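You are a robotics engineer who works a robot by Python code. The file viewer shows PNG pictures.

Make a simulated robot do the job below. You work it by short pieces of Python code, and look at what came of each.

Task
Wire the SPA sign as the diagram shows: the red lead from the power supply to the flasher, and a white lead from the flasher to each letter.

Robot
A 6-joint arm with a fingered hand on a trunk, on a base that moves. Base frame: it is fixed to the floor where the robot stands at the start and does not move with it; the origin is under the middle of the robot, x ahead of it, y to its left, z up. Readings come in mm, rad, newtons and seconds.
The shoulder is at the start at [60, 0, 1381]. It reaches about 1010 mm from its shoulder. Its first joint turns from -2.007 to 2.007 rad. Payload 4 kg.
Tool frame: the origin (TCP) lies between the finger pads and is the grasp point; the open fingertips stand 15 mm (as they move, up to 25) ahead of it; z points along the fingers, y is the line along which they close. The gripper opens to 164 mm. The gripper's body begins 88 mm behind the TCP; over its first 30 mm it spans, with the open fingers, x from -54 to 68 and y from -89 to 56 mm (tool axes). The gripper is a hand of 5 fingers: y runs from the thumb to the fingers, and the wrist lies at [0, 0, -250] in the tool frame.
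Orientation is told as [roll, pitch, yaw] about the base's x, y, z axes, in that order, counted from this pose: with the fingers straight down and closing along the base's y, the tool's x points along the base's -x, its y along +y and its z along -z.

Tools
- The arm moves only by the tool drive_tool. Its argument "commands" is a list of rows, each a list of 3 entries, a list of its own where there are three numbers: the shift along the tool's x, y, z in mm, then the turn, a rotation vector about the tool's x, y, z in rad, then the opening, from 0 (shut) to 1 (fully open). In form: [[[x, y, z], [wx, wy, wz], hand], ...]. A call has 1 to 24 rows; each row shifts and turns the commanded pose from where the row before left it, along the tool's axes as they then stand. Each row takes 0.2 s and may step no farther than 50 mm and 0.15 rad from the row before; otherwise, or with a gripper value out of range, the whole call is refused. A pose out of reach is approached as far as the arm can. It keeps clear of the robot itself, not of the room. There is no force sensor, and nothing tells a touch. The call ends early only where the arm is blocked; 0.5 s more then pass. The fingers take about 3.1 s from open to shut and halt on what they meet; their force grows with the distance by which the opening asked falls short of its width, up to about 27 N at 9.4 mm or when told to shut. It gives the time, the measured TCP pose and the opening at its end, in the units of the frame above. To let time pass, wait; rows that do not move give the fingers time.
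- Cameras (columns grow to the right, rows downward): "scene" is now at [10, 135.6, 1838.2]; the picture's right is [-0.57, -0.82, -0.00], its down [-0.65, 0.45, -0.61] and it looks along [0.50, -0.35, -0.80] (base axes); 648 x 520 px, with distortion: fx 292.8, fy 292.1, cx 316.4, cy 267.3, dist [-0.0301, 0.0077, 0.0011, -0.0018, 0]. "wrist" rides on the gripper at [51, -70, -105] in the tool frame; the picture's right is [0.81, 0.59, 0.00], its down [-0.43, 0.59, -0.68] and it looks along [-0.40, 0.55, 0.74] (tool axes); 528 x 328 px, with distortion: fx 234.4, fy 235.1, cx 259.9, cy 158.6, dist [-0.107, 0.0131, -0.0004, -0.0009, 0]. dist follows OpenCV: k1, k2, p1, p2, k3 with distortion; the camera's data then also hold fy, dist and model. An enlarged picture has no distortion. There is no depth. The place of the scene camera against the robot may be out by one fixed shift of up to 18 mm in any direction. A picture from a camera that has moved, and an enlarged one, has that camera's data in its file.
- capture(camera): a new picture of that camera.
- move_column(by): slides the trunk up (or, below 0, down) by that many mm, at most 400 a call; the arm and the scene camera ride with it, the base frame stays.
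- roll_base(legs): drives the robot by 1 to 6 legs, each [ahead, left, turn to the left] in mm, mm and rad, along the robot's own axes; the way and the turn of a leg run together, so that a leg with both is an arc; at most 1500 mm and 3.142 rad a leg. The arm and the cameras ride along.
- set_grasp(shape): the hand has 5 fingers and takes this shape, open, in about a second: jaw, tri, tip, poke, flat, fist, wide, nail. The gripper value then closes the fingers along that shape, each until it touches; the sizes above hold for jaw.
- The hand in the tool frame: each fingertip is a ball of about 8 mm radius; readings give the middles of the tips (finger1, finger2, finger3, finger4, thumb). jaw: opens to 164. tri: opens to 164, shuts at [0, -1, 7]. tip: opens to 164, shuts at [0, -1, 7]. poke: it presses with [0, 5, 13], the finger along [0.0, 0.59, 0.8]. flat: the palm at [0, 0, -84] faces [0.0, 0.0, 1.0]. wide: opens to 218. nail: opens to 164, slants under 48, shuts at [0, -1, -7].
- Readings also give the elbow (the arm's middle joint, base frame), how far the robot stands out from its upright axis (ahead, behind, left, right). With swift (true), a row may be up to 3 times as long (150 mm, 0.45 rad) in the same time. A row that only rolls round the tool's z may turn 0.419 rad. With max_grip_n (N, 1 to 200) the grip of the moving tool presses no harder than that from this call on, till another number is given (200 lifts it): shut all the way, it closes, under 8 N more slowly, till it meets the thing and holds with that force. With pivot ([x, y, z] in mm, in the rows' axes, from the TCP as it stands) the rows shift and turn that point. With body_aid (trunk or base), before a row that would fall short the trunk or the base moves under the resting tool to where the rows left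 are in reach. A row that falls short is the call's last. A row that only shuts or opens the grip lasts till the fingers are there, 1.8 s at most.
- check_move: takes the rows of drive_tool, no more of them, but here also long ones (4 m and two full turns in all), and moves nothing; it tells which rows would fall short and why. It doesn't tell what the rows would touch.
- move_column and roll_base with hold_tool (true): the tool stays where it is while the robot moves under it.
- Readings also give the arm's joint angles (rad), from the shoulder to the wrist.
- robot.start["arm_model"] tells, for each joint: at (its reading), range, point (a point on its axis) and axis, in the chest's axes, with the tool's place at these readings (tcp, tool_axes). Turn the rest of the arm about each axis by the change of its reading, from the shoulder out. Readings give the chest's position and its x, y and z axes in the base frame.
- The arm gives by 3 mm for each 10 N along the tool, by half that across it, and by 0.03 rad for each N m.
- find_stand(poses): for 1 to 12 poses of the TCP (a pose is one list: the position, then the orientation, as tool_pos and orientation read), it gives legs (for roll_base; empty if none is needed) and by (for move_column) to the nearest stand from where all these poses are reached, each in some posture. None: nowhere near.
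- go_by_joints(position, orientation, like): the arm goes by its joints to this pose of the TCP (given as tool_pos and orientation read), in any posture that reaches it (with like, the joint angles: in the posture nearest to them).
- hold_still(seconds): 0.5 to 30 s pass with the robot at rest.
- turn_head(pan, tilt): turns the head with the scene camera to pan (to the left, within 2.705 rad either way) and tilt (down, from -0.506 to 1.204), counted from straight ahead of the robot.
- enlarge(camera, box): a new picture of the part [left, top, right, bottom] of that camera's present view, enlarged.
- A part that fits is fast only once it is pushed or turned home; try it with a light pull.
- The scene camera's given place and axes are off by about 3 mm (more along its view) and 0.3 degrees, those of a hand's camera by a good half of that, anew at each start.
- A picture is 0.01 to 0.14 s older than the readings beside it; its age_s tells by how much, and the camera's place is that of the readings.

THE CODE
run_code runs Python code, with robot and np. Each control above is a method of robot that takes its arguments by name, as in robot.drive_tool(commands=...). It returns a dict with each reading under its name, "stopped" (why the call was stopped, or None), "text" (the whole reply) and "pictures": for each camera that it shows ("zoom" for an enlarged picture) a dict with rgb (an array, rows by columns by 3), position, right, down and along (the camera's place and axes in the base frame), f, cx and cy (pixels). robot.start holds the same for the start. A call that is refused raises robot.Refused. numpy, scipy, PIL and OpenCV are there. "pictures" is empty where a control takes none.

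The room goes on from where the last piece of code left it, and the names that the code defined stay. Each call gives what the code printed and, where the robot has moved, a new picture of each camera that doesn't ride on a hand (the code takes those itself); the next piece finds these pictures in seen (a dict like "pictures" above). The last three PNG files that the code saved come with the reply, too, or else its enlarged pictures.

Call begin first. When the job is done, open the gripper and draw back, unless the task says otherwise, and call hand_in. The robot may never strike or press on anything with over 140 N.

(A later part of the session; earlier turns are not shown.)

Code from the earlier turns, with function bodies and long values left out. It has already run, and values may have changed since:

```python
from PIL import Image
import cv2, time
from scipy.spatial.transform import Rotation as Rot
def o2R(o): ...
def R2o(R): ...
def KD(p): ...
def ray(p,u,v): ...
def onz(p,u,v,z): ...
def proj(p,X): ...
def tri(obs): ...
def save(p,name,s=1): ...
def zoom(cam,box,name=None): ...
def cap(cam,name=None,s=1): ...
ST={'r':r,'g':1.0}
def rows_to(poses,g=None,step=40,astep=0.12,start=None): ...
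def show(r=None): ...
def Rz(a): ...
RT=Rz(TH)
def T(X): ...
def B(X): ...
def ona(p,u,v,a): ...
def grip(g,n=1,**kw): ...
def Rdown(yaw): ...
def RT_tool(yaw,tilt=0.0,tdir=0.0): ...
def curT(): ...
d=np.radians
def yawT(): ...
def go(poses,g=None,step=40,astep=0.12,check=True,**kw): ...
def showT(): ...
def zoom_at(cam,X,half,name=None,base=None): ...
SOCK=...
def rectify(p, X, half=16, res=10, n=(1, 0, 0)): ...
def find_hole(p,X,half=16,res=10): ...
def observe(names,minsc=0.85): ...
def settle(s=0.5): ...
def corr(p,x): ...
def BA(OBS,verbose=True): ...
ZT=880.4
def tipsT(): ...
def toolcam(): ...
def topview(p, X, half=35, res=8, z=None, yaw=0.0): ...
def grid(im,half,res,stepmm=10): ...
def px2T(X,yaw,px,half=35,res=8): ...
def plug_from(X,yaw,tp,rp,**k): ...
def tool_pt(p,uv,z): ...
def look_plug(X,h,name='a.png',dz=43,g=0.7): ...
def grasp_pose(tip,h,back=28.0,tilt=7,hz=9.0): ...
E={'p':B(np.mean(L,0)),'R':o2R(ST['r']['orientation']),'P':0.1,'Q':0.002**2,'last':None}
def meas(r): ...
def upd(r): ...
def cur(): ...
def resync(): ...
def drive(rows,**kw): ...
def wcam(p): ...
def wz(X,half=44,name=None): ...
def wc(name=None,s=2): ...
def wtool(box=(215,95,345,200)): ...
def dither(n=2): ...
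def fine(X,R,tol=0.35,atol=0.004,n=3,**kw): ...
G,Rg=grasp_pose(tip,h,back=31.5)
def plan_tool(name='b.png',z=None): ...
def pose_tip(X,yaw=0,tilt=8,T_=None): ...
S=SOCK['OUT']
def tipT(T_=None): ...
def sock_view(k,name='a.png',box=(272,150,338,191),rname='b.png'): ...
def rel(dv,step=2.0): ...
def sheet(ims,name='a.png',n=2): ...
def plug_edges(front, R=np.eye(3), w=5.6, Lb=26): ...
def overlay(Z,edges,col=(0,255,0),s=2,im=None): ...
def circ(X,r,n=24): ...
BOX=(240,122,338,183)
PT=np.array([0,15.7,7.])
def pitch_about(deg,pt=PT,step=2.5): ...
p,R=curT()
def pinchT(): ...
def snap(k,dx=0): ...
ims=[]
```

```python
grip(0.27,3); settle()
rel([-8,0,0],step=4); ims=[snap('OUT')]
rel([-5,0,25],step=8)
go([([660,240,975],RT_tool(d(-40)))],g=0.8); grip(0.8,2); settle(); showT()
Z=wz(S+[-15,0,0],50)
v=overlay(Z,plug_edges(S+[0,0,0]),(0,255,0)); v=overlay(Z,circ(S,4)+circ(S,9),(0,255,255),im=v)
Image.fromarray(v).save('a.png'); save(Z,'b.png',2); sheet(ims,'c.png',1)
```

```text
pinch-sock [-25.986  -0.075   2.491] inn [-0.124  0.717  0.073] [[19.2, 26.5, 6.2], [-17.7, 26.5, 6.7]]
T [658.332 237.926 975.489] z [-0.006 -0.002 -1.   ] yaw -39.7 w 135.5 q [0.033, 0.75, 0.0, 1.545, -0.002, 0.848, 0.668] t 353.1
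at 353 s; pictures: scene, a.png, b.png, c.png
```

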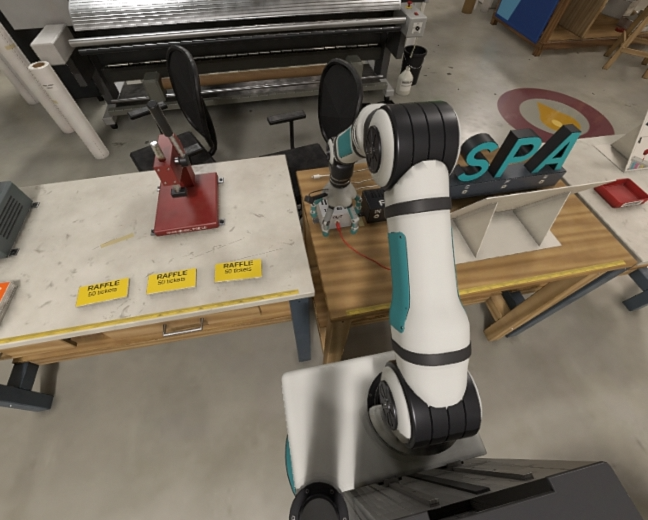

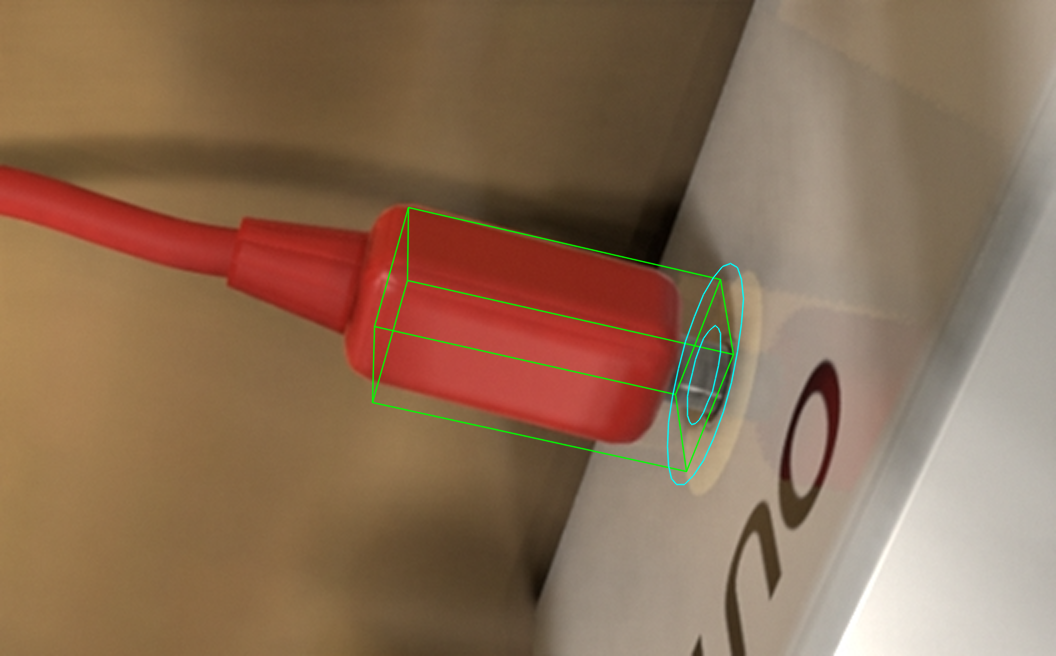

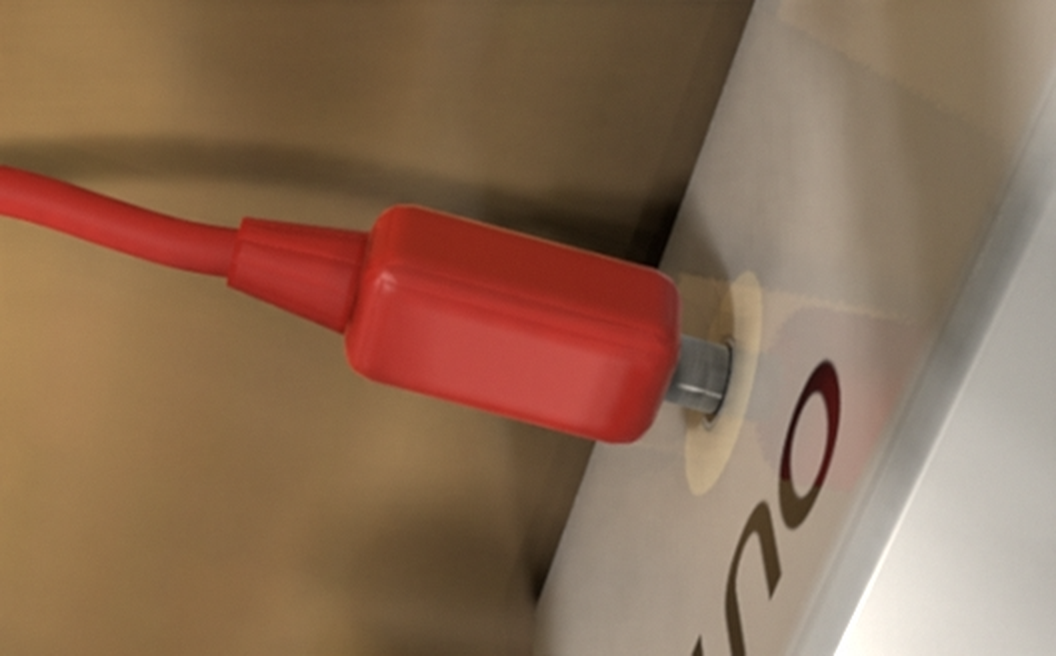

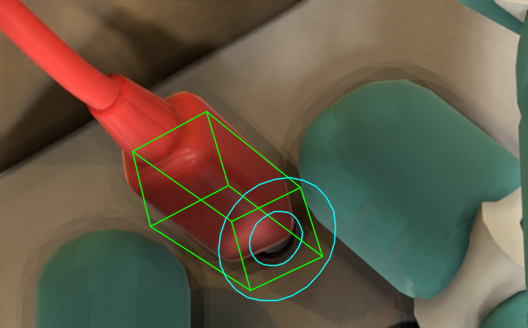

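```python
SOCK['OUT']=np.array([686.3,227.3,916.0]); S=SOCK['OUT']
def pose_pinch(C,yaw=0,tilt=3,y=14.8):
    R=RT_tool(d(yaw),d(tilt),d(yaw))
    return np.array(C,float)-RT.T@R@np.array([0,y,7.]),R
go([pose_pinch(S+[-44,0,30])],g=0.22); grip(0.22,2); settle()
X,R=pose_pinch(S+[-44,0,0]); go([(X+[0,0,14],R)],step=8); settle(); dither(1); fine(X+[0,0,14],R)
ims=[snap('OUT',-4.5)]
go([(X,R)],step=5); settle(); fine(X,R); ims.append(snap('OUT',-4.5))
grip(0.125,3); settle(); ims.append(snap('OUT',-4.5)); print(ST['r']['fingertips'])
ims.append(wtool()['rgb'])
sheet(ims)
```

```text
pinch-sock [-43.101   0.     14.047] inn [ 0.101 -0.501  0.496] [[15.5, 22.0, 6.3], [-14.4, 22.0, 6.2]]
pinch-sock [-42.933  -0.131   0.076] inn [ 0.357 -0.243  0.065] [[15.5, 22.0, 6.3], [-14.4, 22.0, 6.2]]
pinch-sock [-42.85   -0.208   0.09 ] inn [ 0.24  -0.153  0.045] [[9.4, 13.9, 7.1], [-11.3, 14.8, 6.3]]
[[16.8, -5.2, 6.0], [9.4, 13.9, 7.1], [-11.3, 14.8, 6.3], [-16.7, -6.2, 6.4], [0.3, -17.6, 6.5]]
at 365 s; pictures: scene, a.png
```

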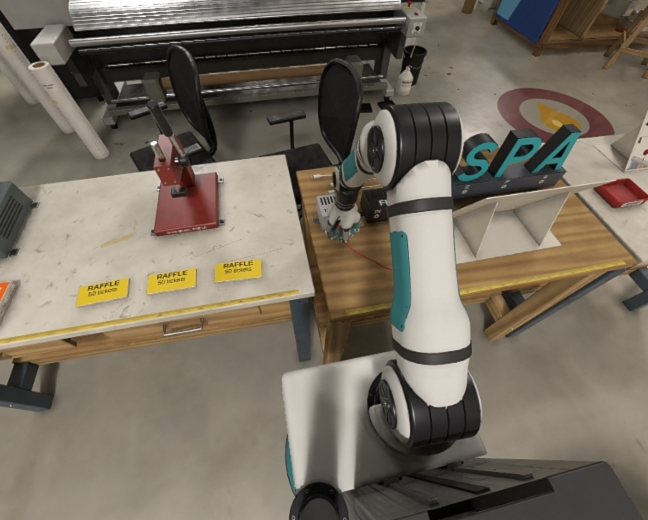

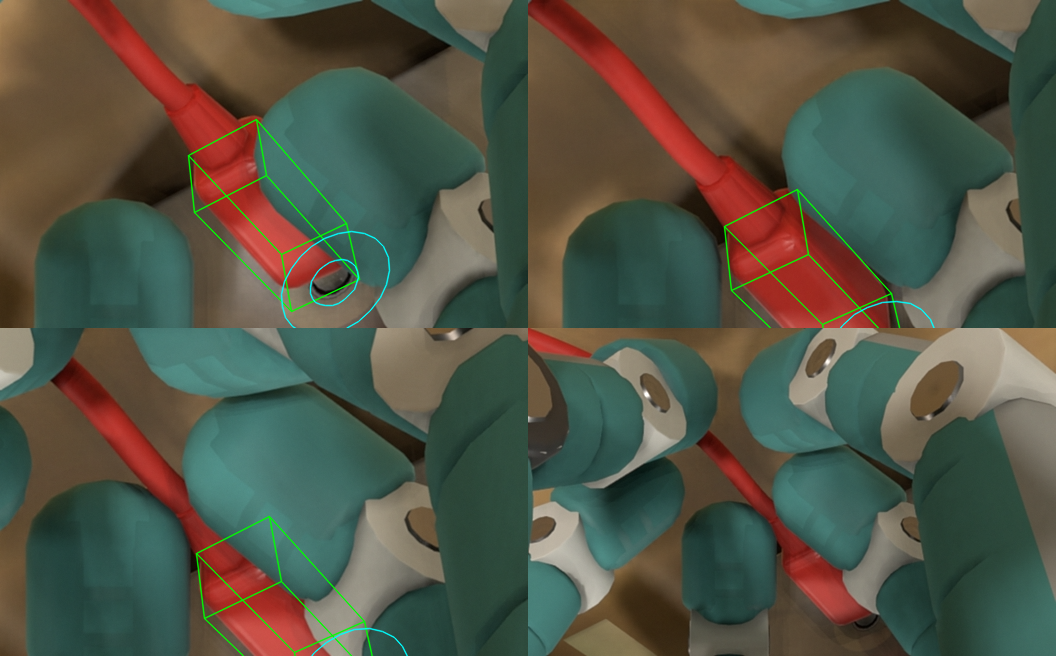

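```python
BOX=(250,134,348,195)
ims=[]
for dx in [5,2.5,2,2,2,2]:
    rel([dx,0,0]); ims.append(snap('OUT'))
sheet(ims)
```

```text
pinch-sock [-37.428  -0.321  -0.147] inn [ 1.19  -0.303 -0.622] [[9.4, 13.9, 7.1], [-11.3, 14.8, 6.3]]
pinch-sock [-34.961  -0.335  -0.377] inn [-0.175 -0.057 -1.225] [[9.4, 13.9, 7.1], [-11.2, 14.2, 5.7]]
pinch-sock [-33.647  -0.431  -0.667] inn [-1.577  0.253 -0.731] [[10.8, 15.3, 5.9], [-11.4, 15.3, 6.5]]
pinch-sock [-31.704  -0.568  -0.999] inn [-0.101 -0.396 -0.828] [[11.1, 13.9, 5.4], [-10.5, 14.0, 6.3]]
pinch-sock [-30.314  -0.628  -1.115] inn [-1.589 -0.122 -0.237] [[11.2, 14.2, 6.5], [-11.1, 14.5, 7.3]]
pinch-sock [-29.04   -0.474  -1.28 ] inn [-1.931  0.289 -0.285] [[12.1, 13.9, 7.1], [-11.7, 16.0, 7.3]]
at 373 s; pictures: scene, a.png
```

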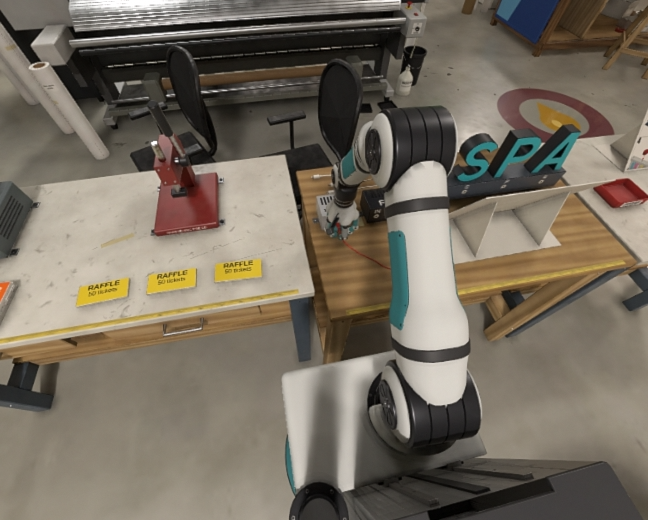

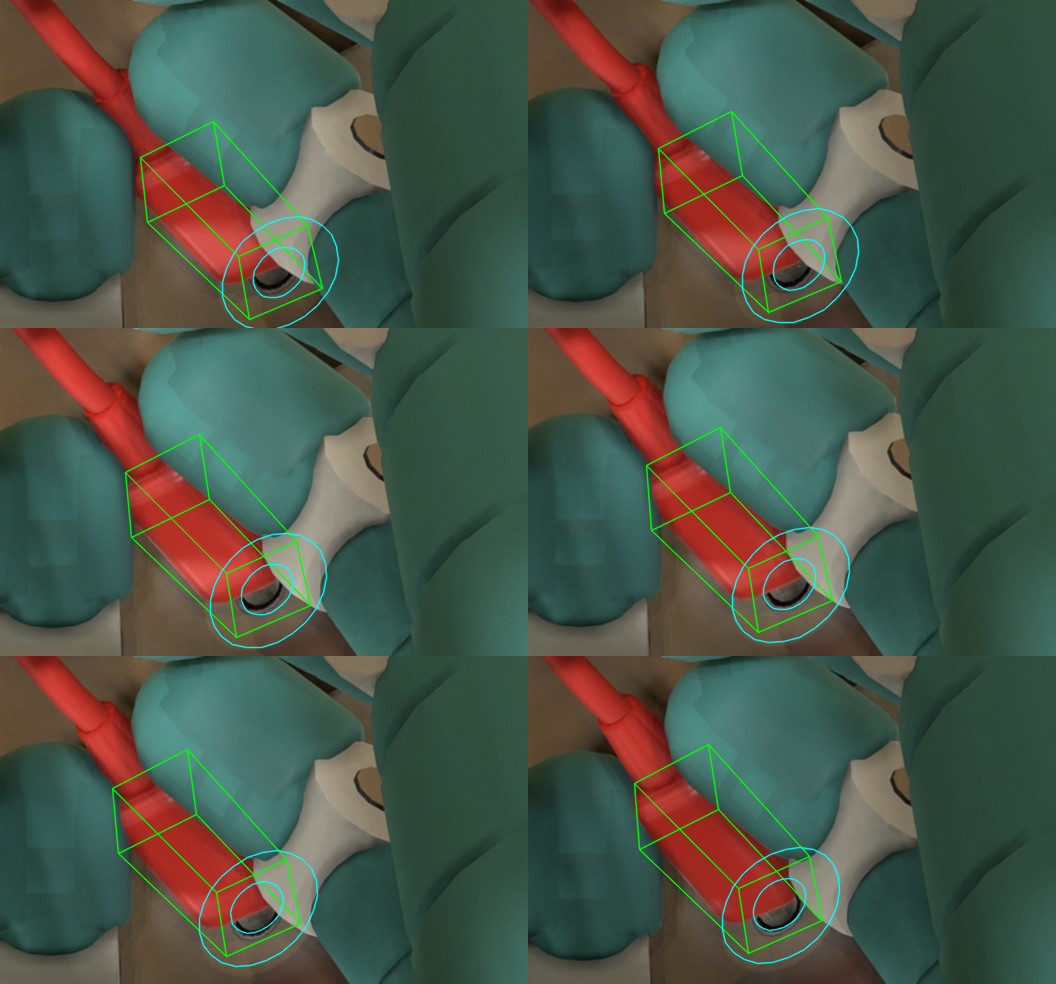

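```python
ims=[]
rel([-11,0,1.0]); resync(); dither(1); ims.append(snap('OUT'))
PT=np.array([0,14.8,7.])
pitch_about(10); ims.append(snap('OUT'))
grip(0.075,3); settle(); ims.append(snap('OUT')); print(ST['r']['fingertips'],ST['r']['gripper_width'])
ims.append(wtool()['rgb'])
sheet(ims)
```

```text
pinch-sock [-38.388   0.405   0.544] inn [ 0.04  -0.723  0.245] [[10.0, 14.8, 6.0], [-9.2, 14.8, 6.4]]
pinch-sock [-39.682   0.076  -0.142] inn [-0.197 -0.388 -0.553] [[10.0, 14.8, 6.0], [-9.2, 14.8, 6.4]]
pinch-sock [-39.876  -0.016  -0.247] inn [-0.483 -0.171 -0.126] [[6.0, 9.3, 4.3], [-6.4, 8.9, 5.3]]
[[9.8, -3.8, 3.2], [6.0, 9.3, 4.3], [-6.4, 8.9, 5.3], [-9.6, -2.8, 3.8], [-0.6, -13.3, 5.8]] 14.7
at 380 s; pictures: scene, a.png
```

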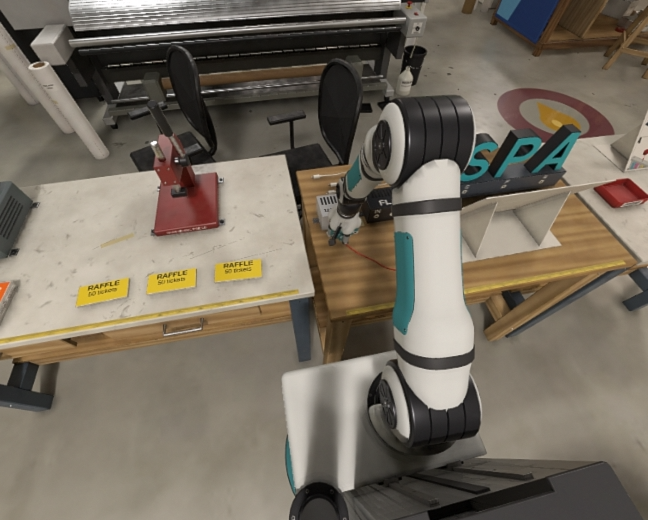

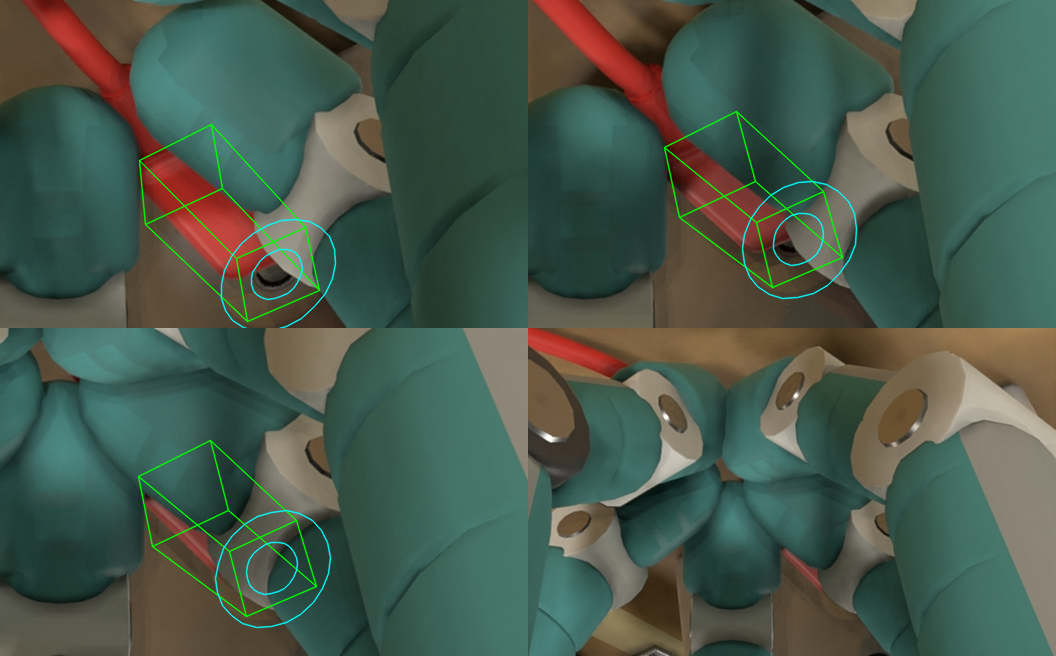

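```python
def push_seq(steps,k=None,every=True):
    p0,R=curT(); cum=np.zeros(3); ims=[]
    for dv in steps:
        dv=np.array(dv,float); cum+=dv
        s=R.T@dv
        r=robot.drive_tool(commands=[[[float(x) for x in s],[0,0,0],ST['g']]]); r=robot.hold_still(seconds=0.5); ST['r']=r
        m=T(r['tool_pos'])-p0
        print('cmd',cum,'lag',cum-m,r['fingertips'][1:3],r['stopped'])
        E['p']=B(p0+cum); E['P']=0.3
        if every: ims.append(zoom('wrist',(200,110,376,219))['rgb'])
    return ims
ims=push_seq([[5,0,0],[2.5,0,0],[1.5,0,0.8],[1.5,0,0.7],[1.5,0,0],[1.5,0,0],[1.5,0,0],[1.5,0,0]])
sheet(ims)
```

```text
cmd [5. 0. 0.] lag [-0.975  0.199 -0.897] [[9.0, 10.7, 7.0], [-8.4, 11.4, 6.2]] None
cmd [7.5 0.  0. ] lag [ 2.251  0.809 -0.297] [[9.3, 9.8, 6.1], [-8.7, 10.0, 6.6]] None
cmd [9.  0.  0.8] lag [4.084 0.511 0.403] [[9.3, 9.8, 6.1], [-9.3, 10.5, 6.3]] None
cmd [10.5  0.   1.5] lag [5.323 0.085 1.203] [[9.2, 10.3, 5.9], [-9.5, 11.2, 6.0]] None
cmd [12.   0.   1.5] lag [6.879 0.214 1.603] [[8.5, 11.2, 7.1], [-8.5, 10.5, 7.0]] None
cmd [13.5  0.   1.5] lag [ 8.081 -0.119  1.503] [[8.6, 10.6, 6.4], [-9.0, 10.8, 6.1]] None
cmd [15.   0.   1.5] lag [ 7.851 -0.911  0.603] [[9.1, 10.7, 6.0], [-9.0, 10.8, 6.1]] None
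cmd [16.5  0.   1.5] lag [ 9.258 -0.948  0.403] [[9.1, 10.7, 6.0], [-9.0, 10.8, 6.1]] None
at 389 s; pictures: scene, a.png
```

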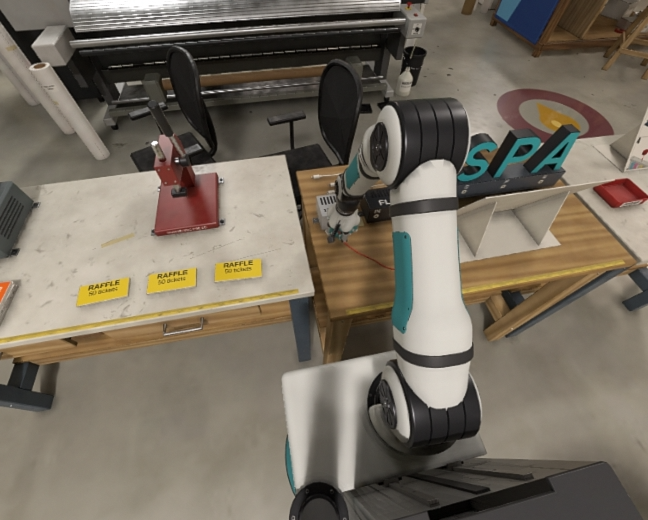

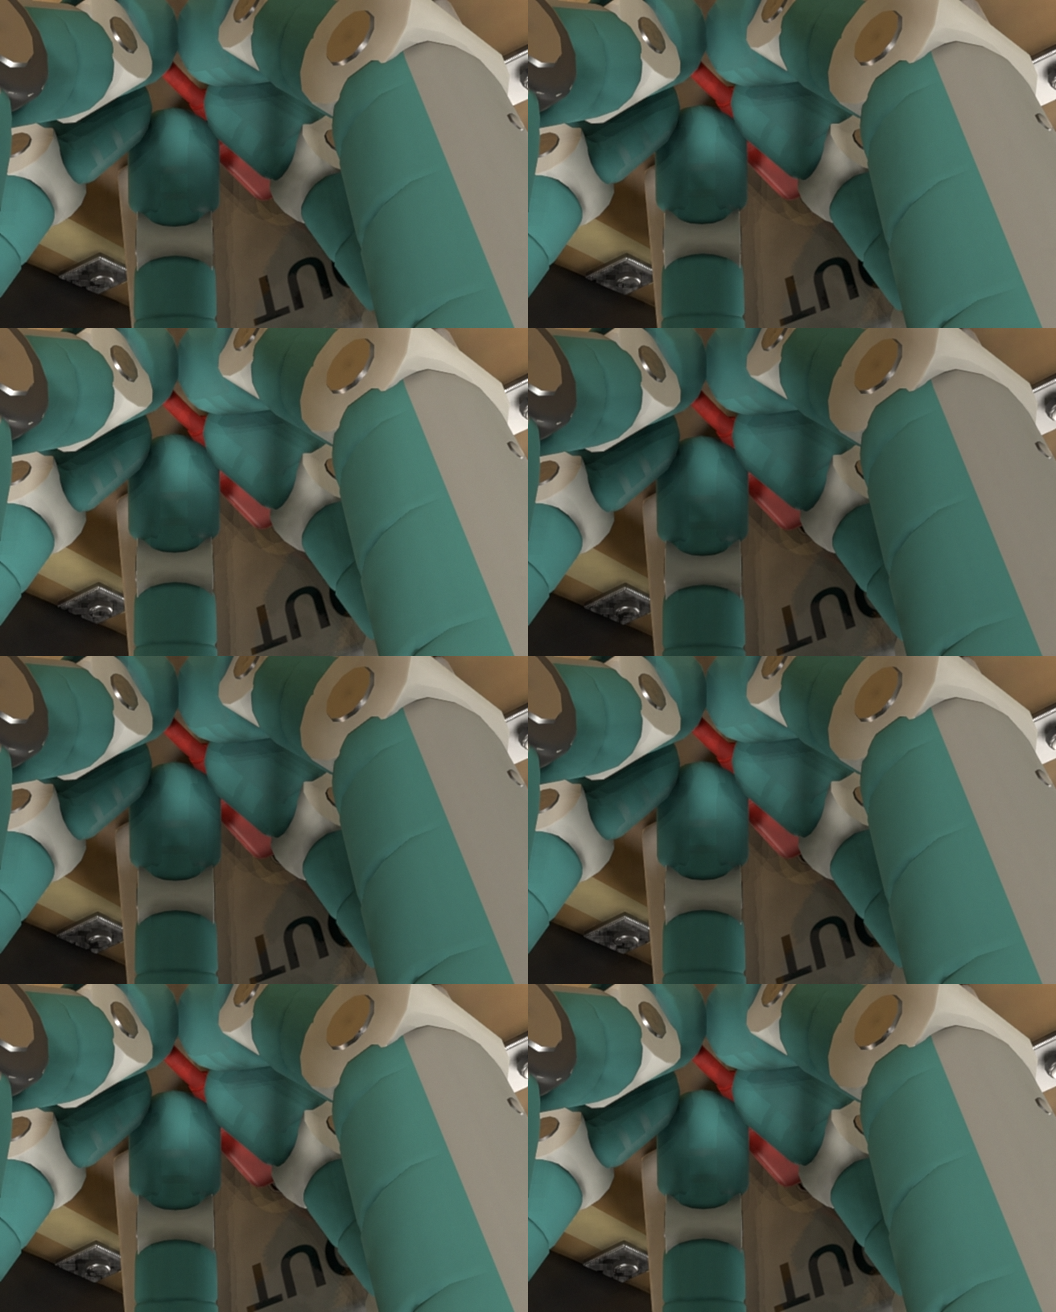

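```python
r=ST['r']; print('meas z',(RT.T@o2R(r['orientation']))[:,2],'cmd z',curT()[1][:,2],r['joint angles'],r['chest position'],r['chest axes'])
p0=curT()[0]
drive([[[float(x) for x in curT()[1].T@np.array([-12,0,0.])],[0,0,0],ST['g']]]); settle(); r=ST['r']
print('meas z',(RT.T@o2R(r['orientation']))[:,2],T(r['tool_pos'])-p0,r['joint angles'],r['chest position'],r['chest axes'])
grip(0.27,3); rel([-3,0,30],step=8)
def side_view(k,yaw=-50,name='a.png',off=(-28,10,60),g=0.8,tilt=0):
    S=SOCK[k]
    go([(S+np.array(off),RT_tool(d(yaw),d(tilt),0))],g=g); grip(g,2); settle()
    Z=wz(S+[-15,0,0],50); save(Z,name,2); return Z
Z=side_view('OUT')
v=overlay(Z,plug_edges(S+[-4.5,0,0]),(0,255,0)); v=overlay(Z,circ(S,4)+circ(S,9),(0,255,255),im=v); Image.fromarray(v).save('b.png')
```

```text
meas z [ 0.208 -0.001 -0.978] cmd z [ 0.221 -0.003 -0.975] [0.056, 0.724, 0.0, 1.805, 0.024, 0.405, -0.072] [91.1, 235.3, 1233.4] [[0.933, -0.3599, 0.0009], [0.3599, 0.933, -0.0007], [-0.0006, 0.001, 1.0]]
meas z [ 0.217 -0.002 -0.976] [-16.795   1.513  -0.803] [0.056, 0.703, 0.0, 1.84, 0.028, 0.379, -0.077] [92.7, 235.3, 1233.1] [[0.933, -0.3599, -0.0002], [0.3599, 0.933, -0.0007], [0.0005, 0.0006, 1.0]]
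at 397 s; pictures: scene, a.png, b.png
```

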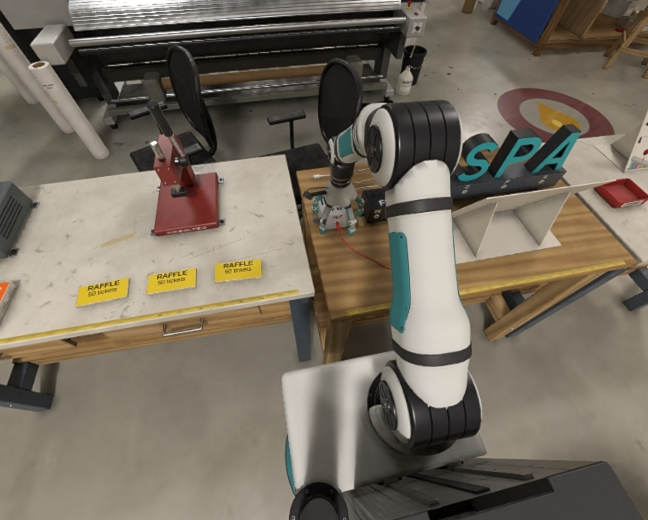

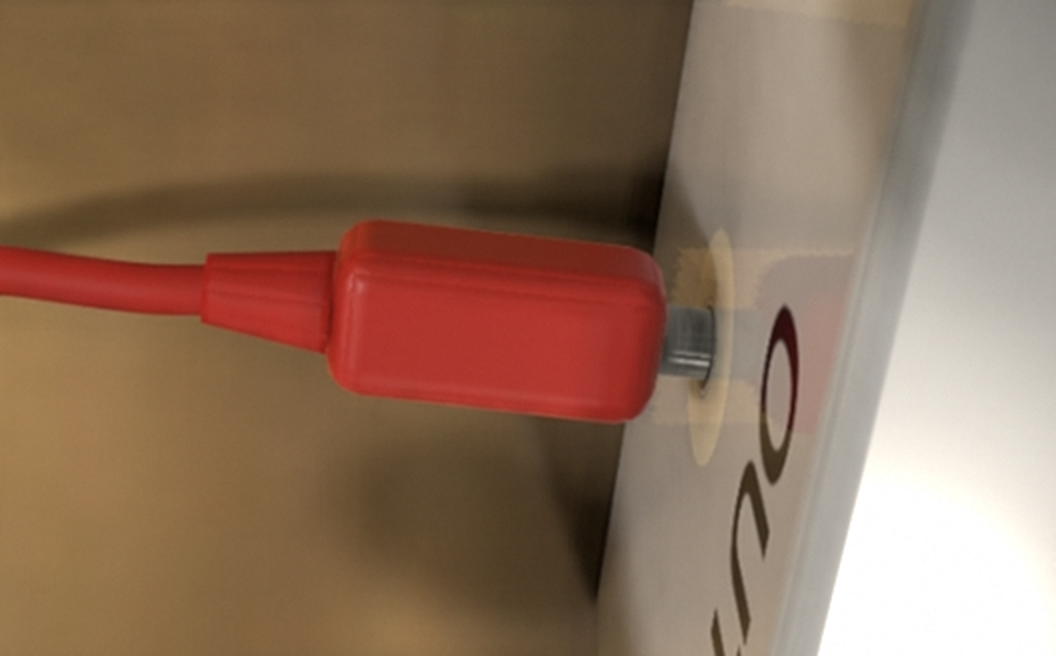

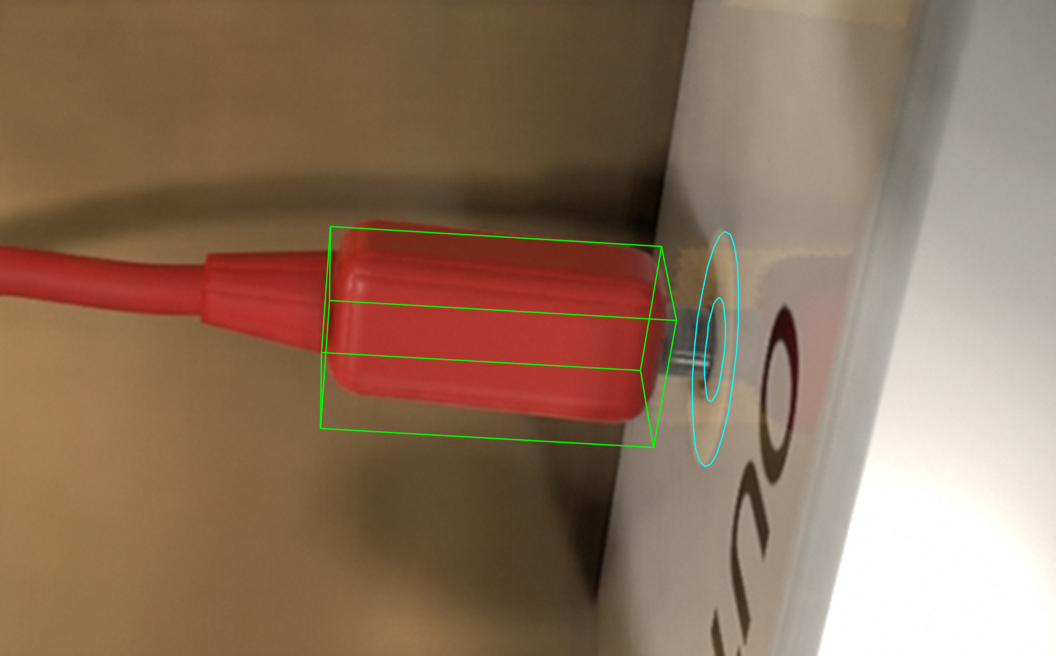

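```python
PT=np.array([0,15.7,7.]); BOX=(240,122,338,183)
go([pose_pinch(S+[-28,0,45],tilt=15,y=15.7)],g=0.27); grip(0.27,2); settle()
X,R=pose_pinch(S+[-26,0,0],tilt=15,y=15.7); go([(X+[0,0,14],R)],step=8); settle(); dither(1); fine(X+[0,0,14],R)
go([(X,R)],step=5); settle(); fine(X,R); ims=[snap('OUT',-3.6)]
grip(0.14,3); settle(); ims.append(snap('OUT',-3.6))
rel([-1.5,0,0]); ims.append(snap('OUT',-3.6))
rel([-1.5,0,0]); ims.append(snap('OUT',-3.6))
sheet(ims)
```

```text
pinch-sock [-26.244   0.159   0.285] inn [-0.636  0.458  0.712] [[17.9, 23.7, 5.9], [-17.8, 23.5, 7.1]]
pinch-sock [-26.433   0.236   0.159] inn [-0.318  0.316  0.185] [[12.1, 12.6, 5.6], [-12.6, 9.0, 4.6]]
pinch-sock [-27.757   0.247   0.168] inn [ 0.549 -0.205 -0.595] [[11.7, 16.5, 6.8], [-12.8, 18.1, 7.8]]
pinch-sock [-29.174  -0.019   0.3  ] inn [ 0.04  -0.759  0.32 ] [[11.7, 17.1, 6.7], [-11.8, 16.8, 7.2]]
at 413 s; pictures: scene, a.png
```

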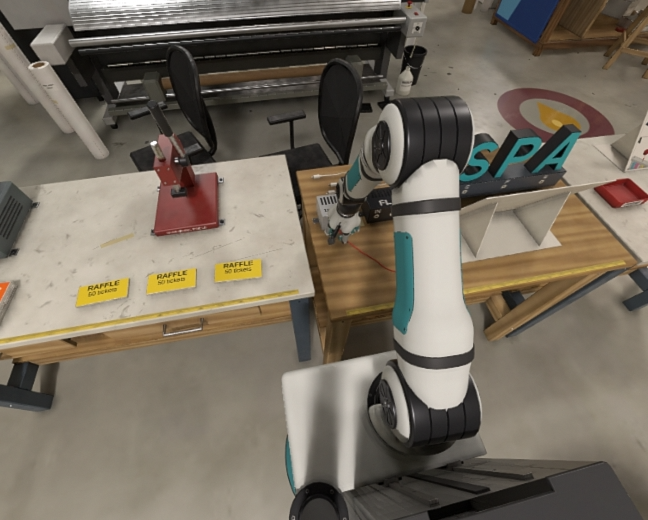

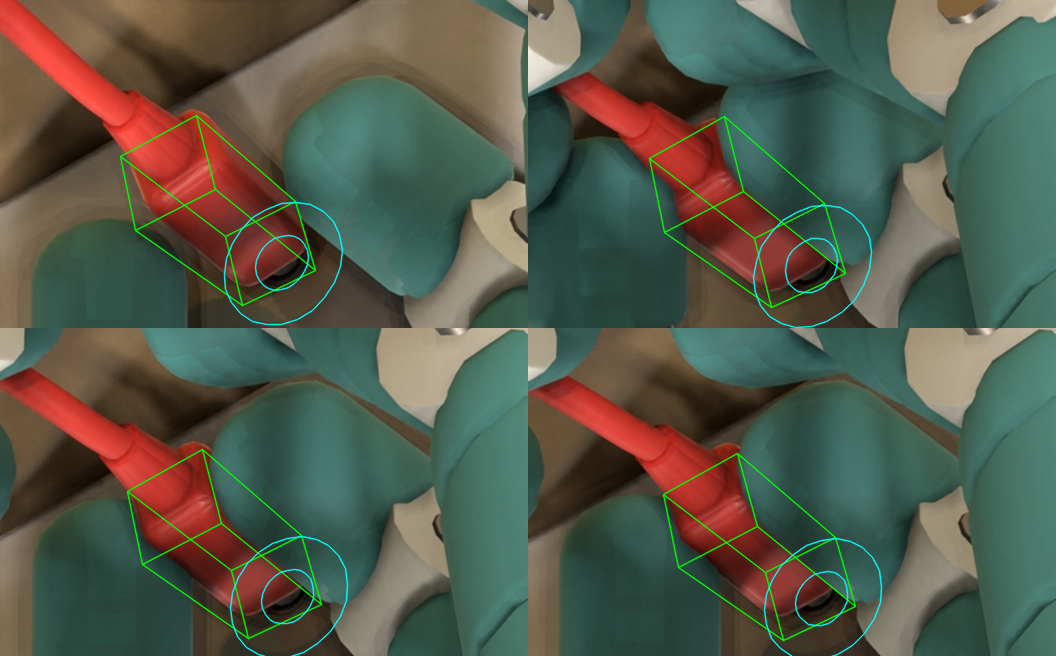

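```python
grip(0.24,3); settle()
X,R=pose_pinch(S+[-42,0,0],tilt=13,y=14.8); go([(X,R)],step=5); settle(); dither(1); fine(X,R)
grip(0.125,3); grip(0.075,3); settle(); print(ST['r']['fingertips'])
def push_one(dist,step=1.5,hold=3,dirn=(1,0,0)):
    p0,R=curT(); n=int(np.ceil(dist/step)); s=R.T@np.array(dirn,float)*dist/n
    rows=[[[float(x) for x in s],[0,0,0],ST['g']]]*n+[[[0,0,0],[0,0,0],ST['g']]]*hold
    r=robot.drive_tool(commands=rows); ST['r']=r
    m=T(r['tool_pos'])-p0
    print('moved',m,'lag',np.array(dirn)*dist-m,'z',(RT.T@o2R(r['orientation']))[:,2],r['fingertips'],r['stopped'],r['chest position'])
    resync(); return m
ims=[zoom('wrist',(200,110,376,219))['rgb']]
m=push_one(16); ims.append(zoom('wrist',(200,110,376,219))['rgb'])
m=push_one(12,step=4,dirn=(-1,0,0)); ims.append(zoom('wrist',(200,110,376,219))['rgb'])
sheet(ims,'b.png')
grip(0.27,3); rel([-3,0,30],step=8)
Z=side_view('OUT')
```

```text
[[5.0, -3.1, 2.0], [6.9, 7.1, 3.1], [-4.9, 7.9, 3.1], [-7.1, -1.0, 1.2], [-0.4, -12.1, 4.7]]
moved [12.647  0.28  -2.655] lag [ 3.353 -0.28   2.655] z [ 0.219  0.002 -0.976] [[10.1, -3.9, 5.7], [9.7, 7.0, 6.6], [-7.3, 6.9, 5.7], [-13.2, -5.2, 6.6], [0.1, -14.8, 7.4]] None [93.1, 234.2, 1233.3]
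moved [-8.088  0.438  1.691] lag [-3.912 -0.438 -1.691] z [ 0.226  0.002 -0.974] [[13.1, -4.3, 6.5], [8.1, 12.8, 6.7], [-9.2, 14.7, 7.8], [-12.7, -4.1, 6.9], [0.6, -14.2, 6.1]] None [94.2, 234.0, 1232.6]
at 436 s; pictures: scene, b.png, a.png
```

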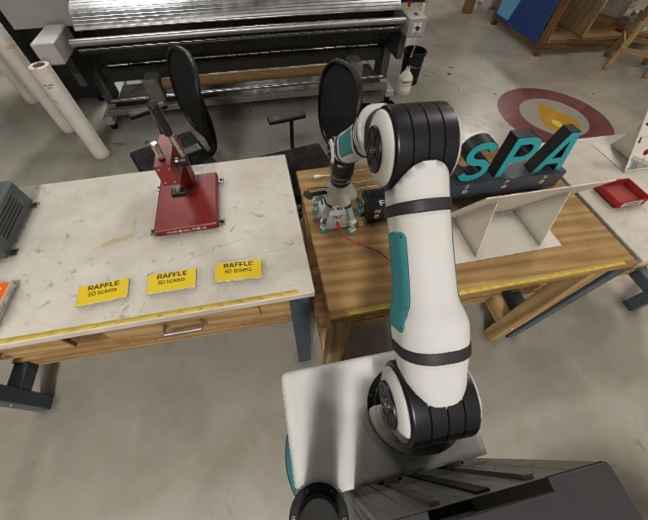

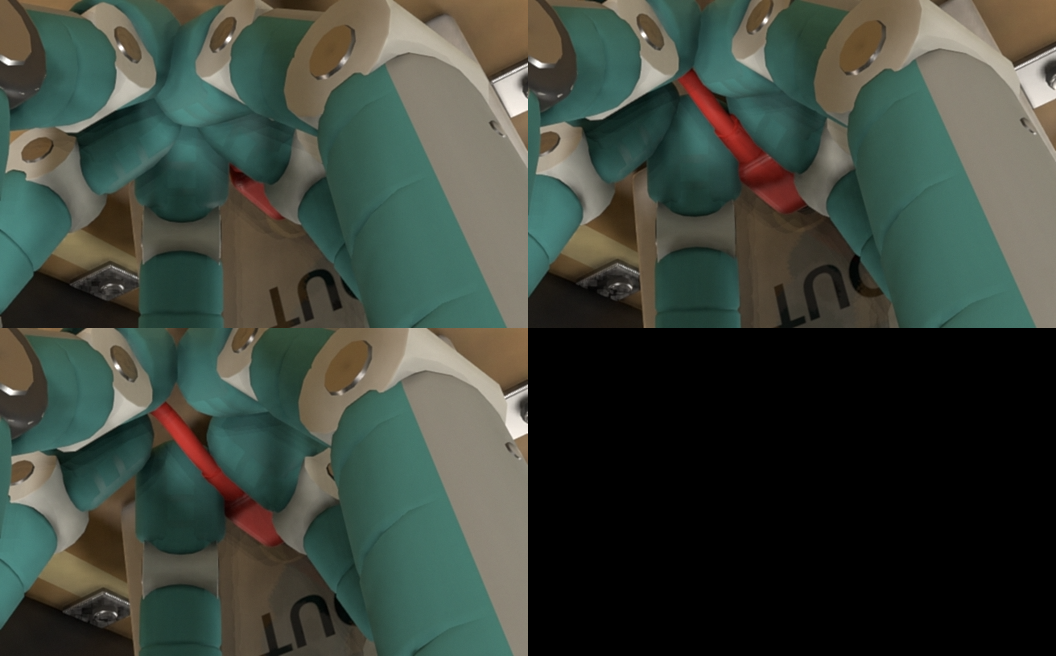

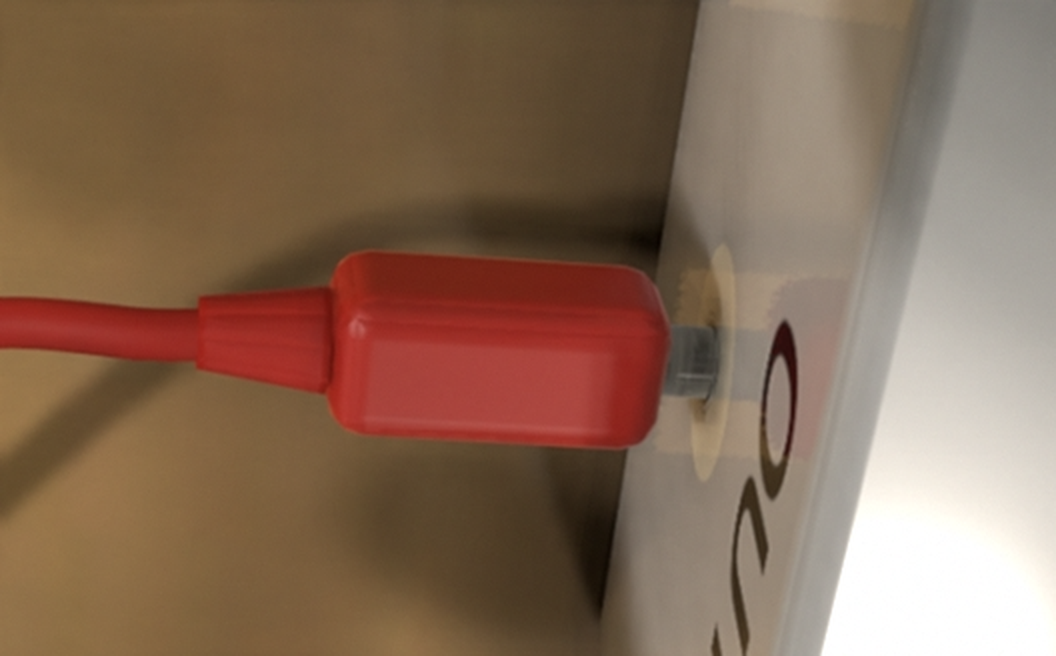

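```python
SOFF=np.array([4,8,11.])
def scam(p):
    q=dict(p); q['position']=np.array(p['position'])+B(SOFF); return q
def plan_img(p,a0=330,a1=1040,b0=-800,b1=330,z=None,res=0.9):
    z=ZT+3 if z is None else z
    aa,bb=np.meshgrid(np.arange(a1,a0,-1/res),np.arange(b1,b0,-1/res),indexing='ij')
    pts=np.stack([aa.ravel(),bb.ravel(),np.full(aa.size,z)],1)@RT.T
    uv=proj(p,pts).reshape(aa.shape+(2,)).astype(np.float32)
    im=cv2.remap(p['rgb'],uv[...,0],uv[...,1],cv2.INTER_CUBIC)
    st=100 if res<2 else 50
    for a in range(int(np.ceil(a0/st)*st),int(a1),st):
        i=int((a1-a)*res); im[min(i,im.shape[0]-1),::5]=(0,255,255); cv2.putText(im,str(a),(2,i-2),0,0.4,(0,255,255))
    for b in range(int(np.ceil(b0/st)*st),int(b1),st):
        j=int((b1-b)*res); im[::5,min(j,im.shape[1]-1)]=(0,255,255); cv2.putText(im,str(b),(j+2,12),0,0.4,(0,255,255))
    return im
go([([600,200,1020],RT_tool(d(-50))),([470,-20,1040],RT_tool(d(-90)))],g=1.0); settle()
W=wc('a.png')
Image.fromarray(plan_img(W,330,700,-300,300,res=1.6)).save('b.png')
```

```text
at 440 s; pictures: scene, a.png, b.png
```

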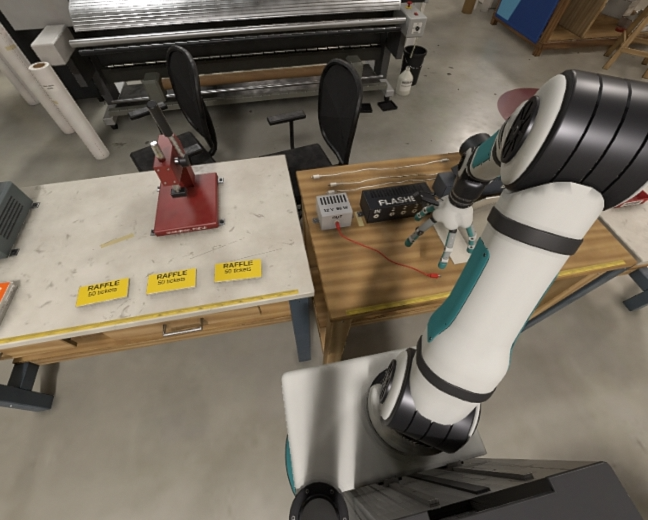

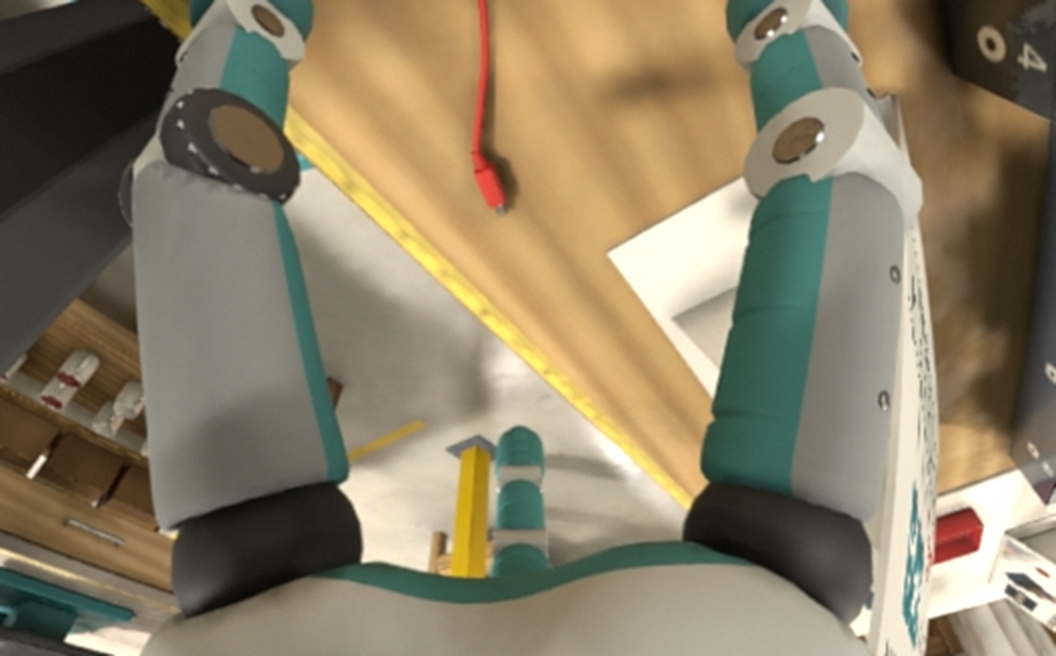

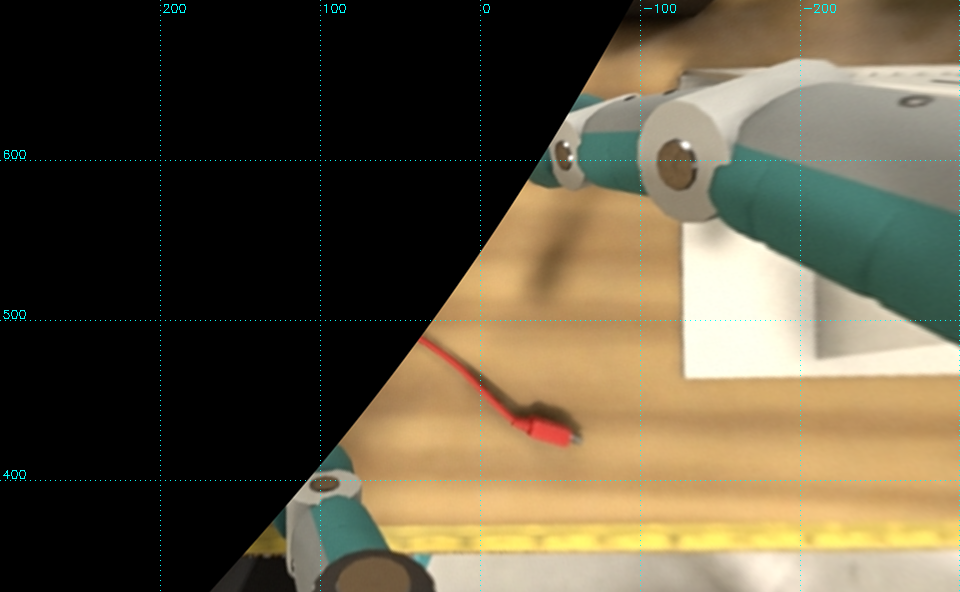

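```python
def look_plug(X,h,name='a.png',dz=43,g=0.7):
    X=np.array([X[0],X[1],ZT+6.0])
    u=np.array([np.cos(h),np.sin(h),0])
    go([(X-u*5+[0,0,dz],RT_tool(h))],g=g); grip(g,2); settle(); dither(2)
    Z=wz(X,70)
    Image.fromarray(grid(topview(Z,X,yaw=h),35,8)).save(name)
    return X,h,Z
LX,LH,Z=look_plug([429,-43],d(-105)); showT()
```

```text
T [429.983 -37.745 929.673] z [ 0.005  0.006 -1.   ] yaw -105.2 w 114.4 q [0.679, 0.583, 0.0, 2.016, 0.016, 0.543, 1.154] t 444.0
at 444 s; pictures: scene, a.png
```

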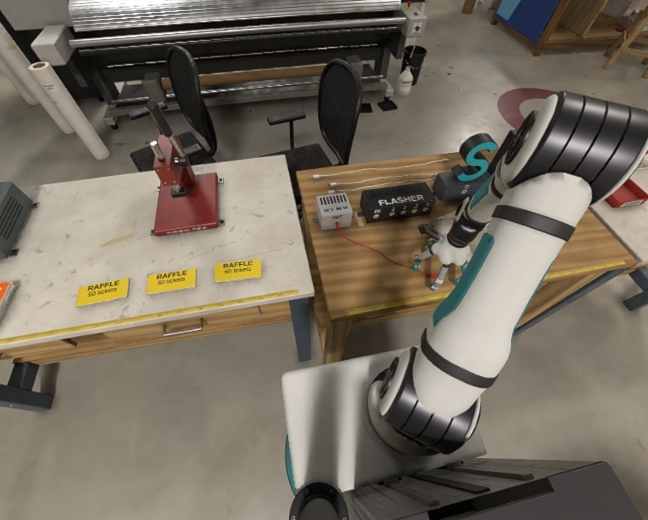

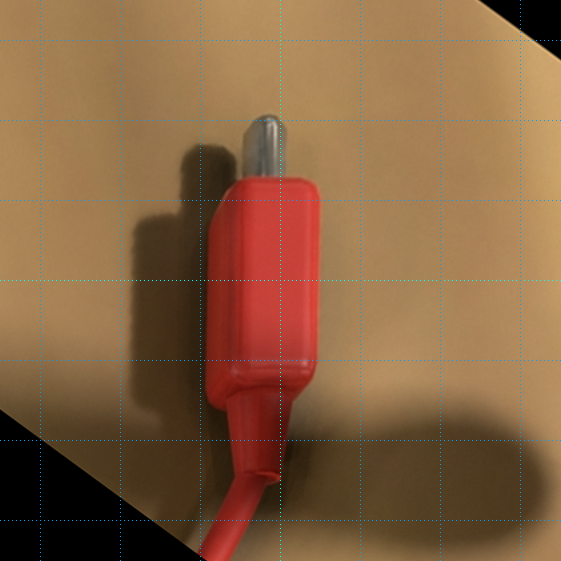

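```python
def approach(tp,rp,back=31.5):
    global G,Rg
    tip,h=plug_from(LX,LH,tp,rp)
    G,Rg=grasp_pose(tip,h,back=back)
    go([(G+[0,0,22],Rg)],g=0.27); grip(0.27,2); settle(); dither(1); fine(G+[0,0,22],Rg)
    go([(G+[0,0,4],Rg)],step=8); settle(); fine(G+[0,0,4],Rg); go([(G,Rg)]); settle(); showT(); print(G,E['inn'])
    return plan_tool('a.png')
Z=approach((266,115),(257,478))
```

```text
tip [425.352 -63.375 886.4  ] heading -106.4 len 45.4
T [439.52  -15.365 898.896] z [ 0.035  0.117 -0.992] yaw -106.5 w 44.2 q [0.684, 0.67, 0.0, 1.981, 0.225, 0.546, 0.99] t 454.8
[439.431 -15.603 898.7  ] [0.276 0.608 0.483]
at 455 s; pictures: scene, a.png
```

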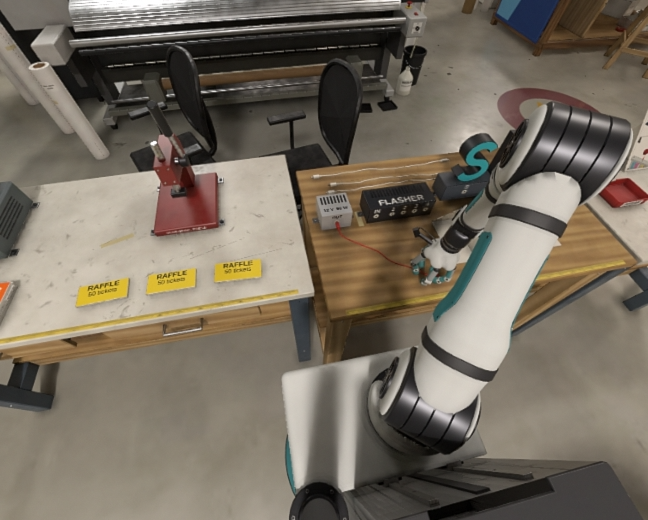

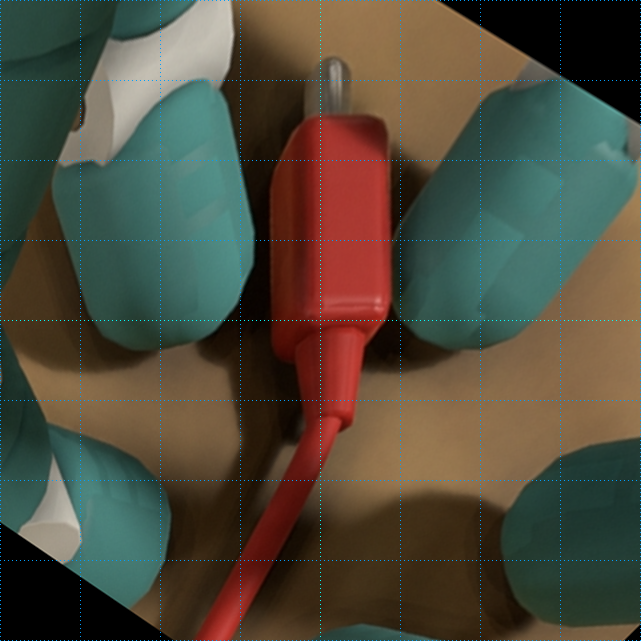

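```python
def adjust(tp,ref=(321,67)):
    hh=yawT(); f=(ref[1]-tp[1])/8; l=(ref[0]-tp[0])/8
    rel([np.cos(hh)*f-np.sin(hh)*l,np.sin(hh)*f+np.cos(hh)*l,0])
def close_lift(dz=30):
    grip(0.14,3); settle(); print(ST['r']['fingertips'])
    Z=plan_tool('a.png')
    p,R=cur(); p=T(p)
    go([(p+[0,0,dz],R)],step=8); settle(); showT(); print(ST['r']['fingertips'])
    pp,_=curT()
    Z=plan_tool('b.png',z=ZT+6+pp[2]-p[2]); save(Z,'c.png'); return ZT+6+pp[2]-p[2]
adjust((329,58))
ZL=close_lift()
```

```text
[[18.1, -6.1, 6.6], [12.8, 18.5, 7.1], [-13.0, 18.0, 7.6], [-18.8, -6.0, 6.3], [-0.4, -18.4, 7.3]]
T [438.239 -16.329 928.536] z [ 0.036  0.119 -0.992] yaw -106.5 w 22.7 q [0.688, 0.599, 0.0, 2.0, 0.209, 0.599, 1.005] t 460.4
[[18.1, -6.1, 6.6], [11.3, 15.0, 6.0], [-12.1, 15.4, 6.5], [-18.8, -6.0, 6.3], [-0.4, -18.4, 7.3]]
at 461 s; pictures: scene, a.png, b.png, c.png
```

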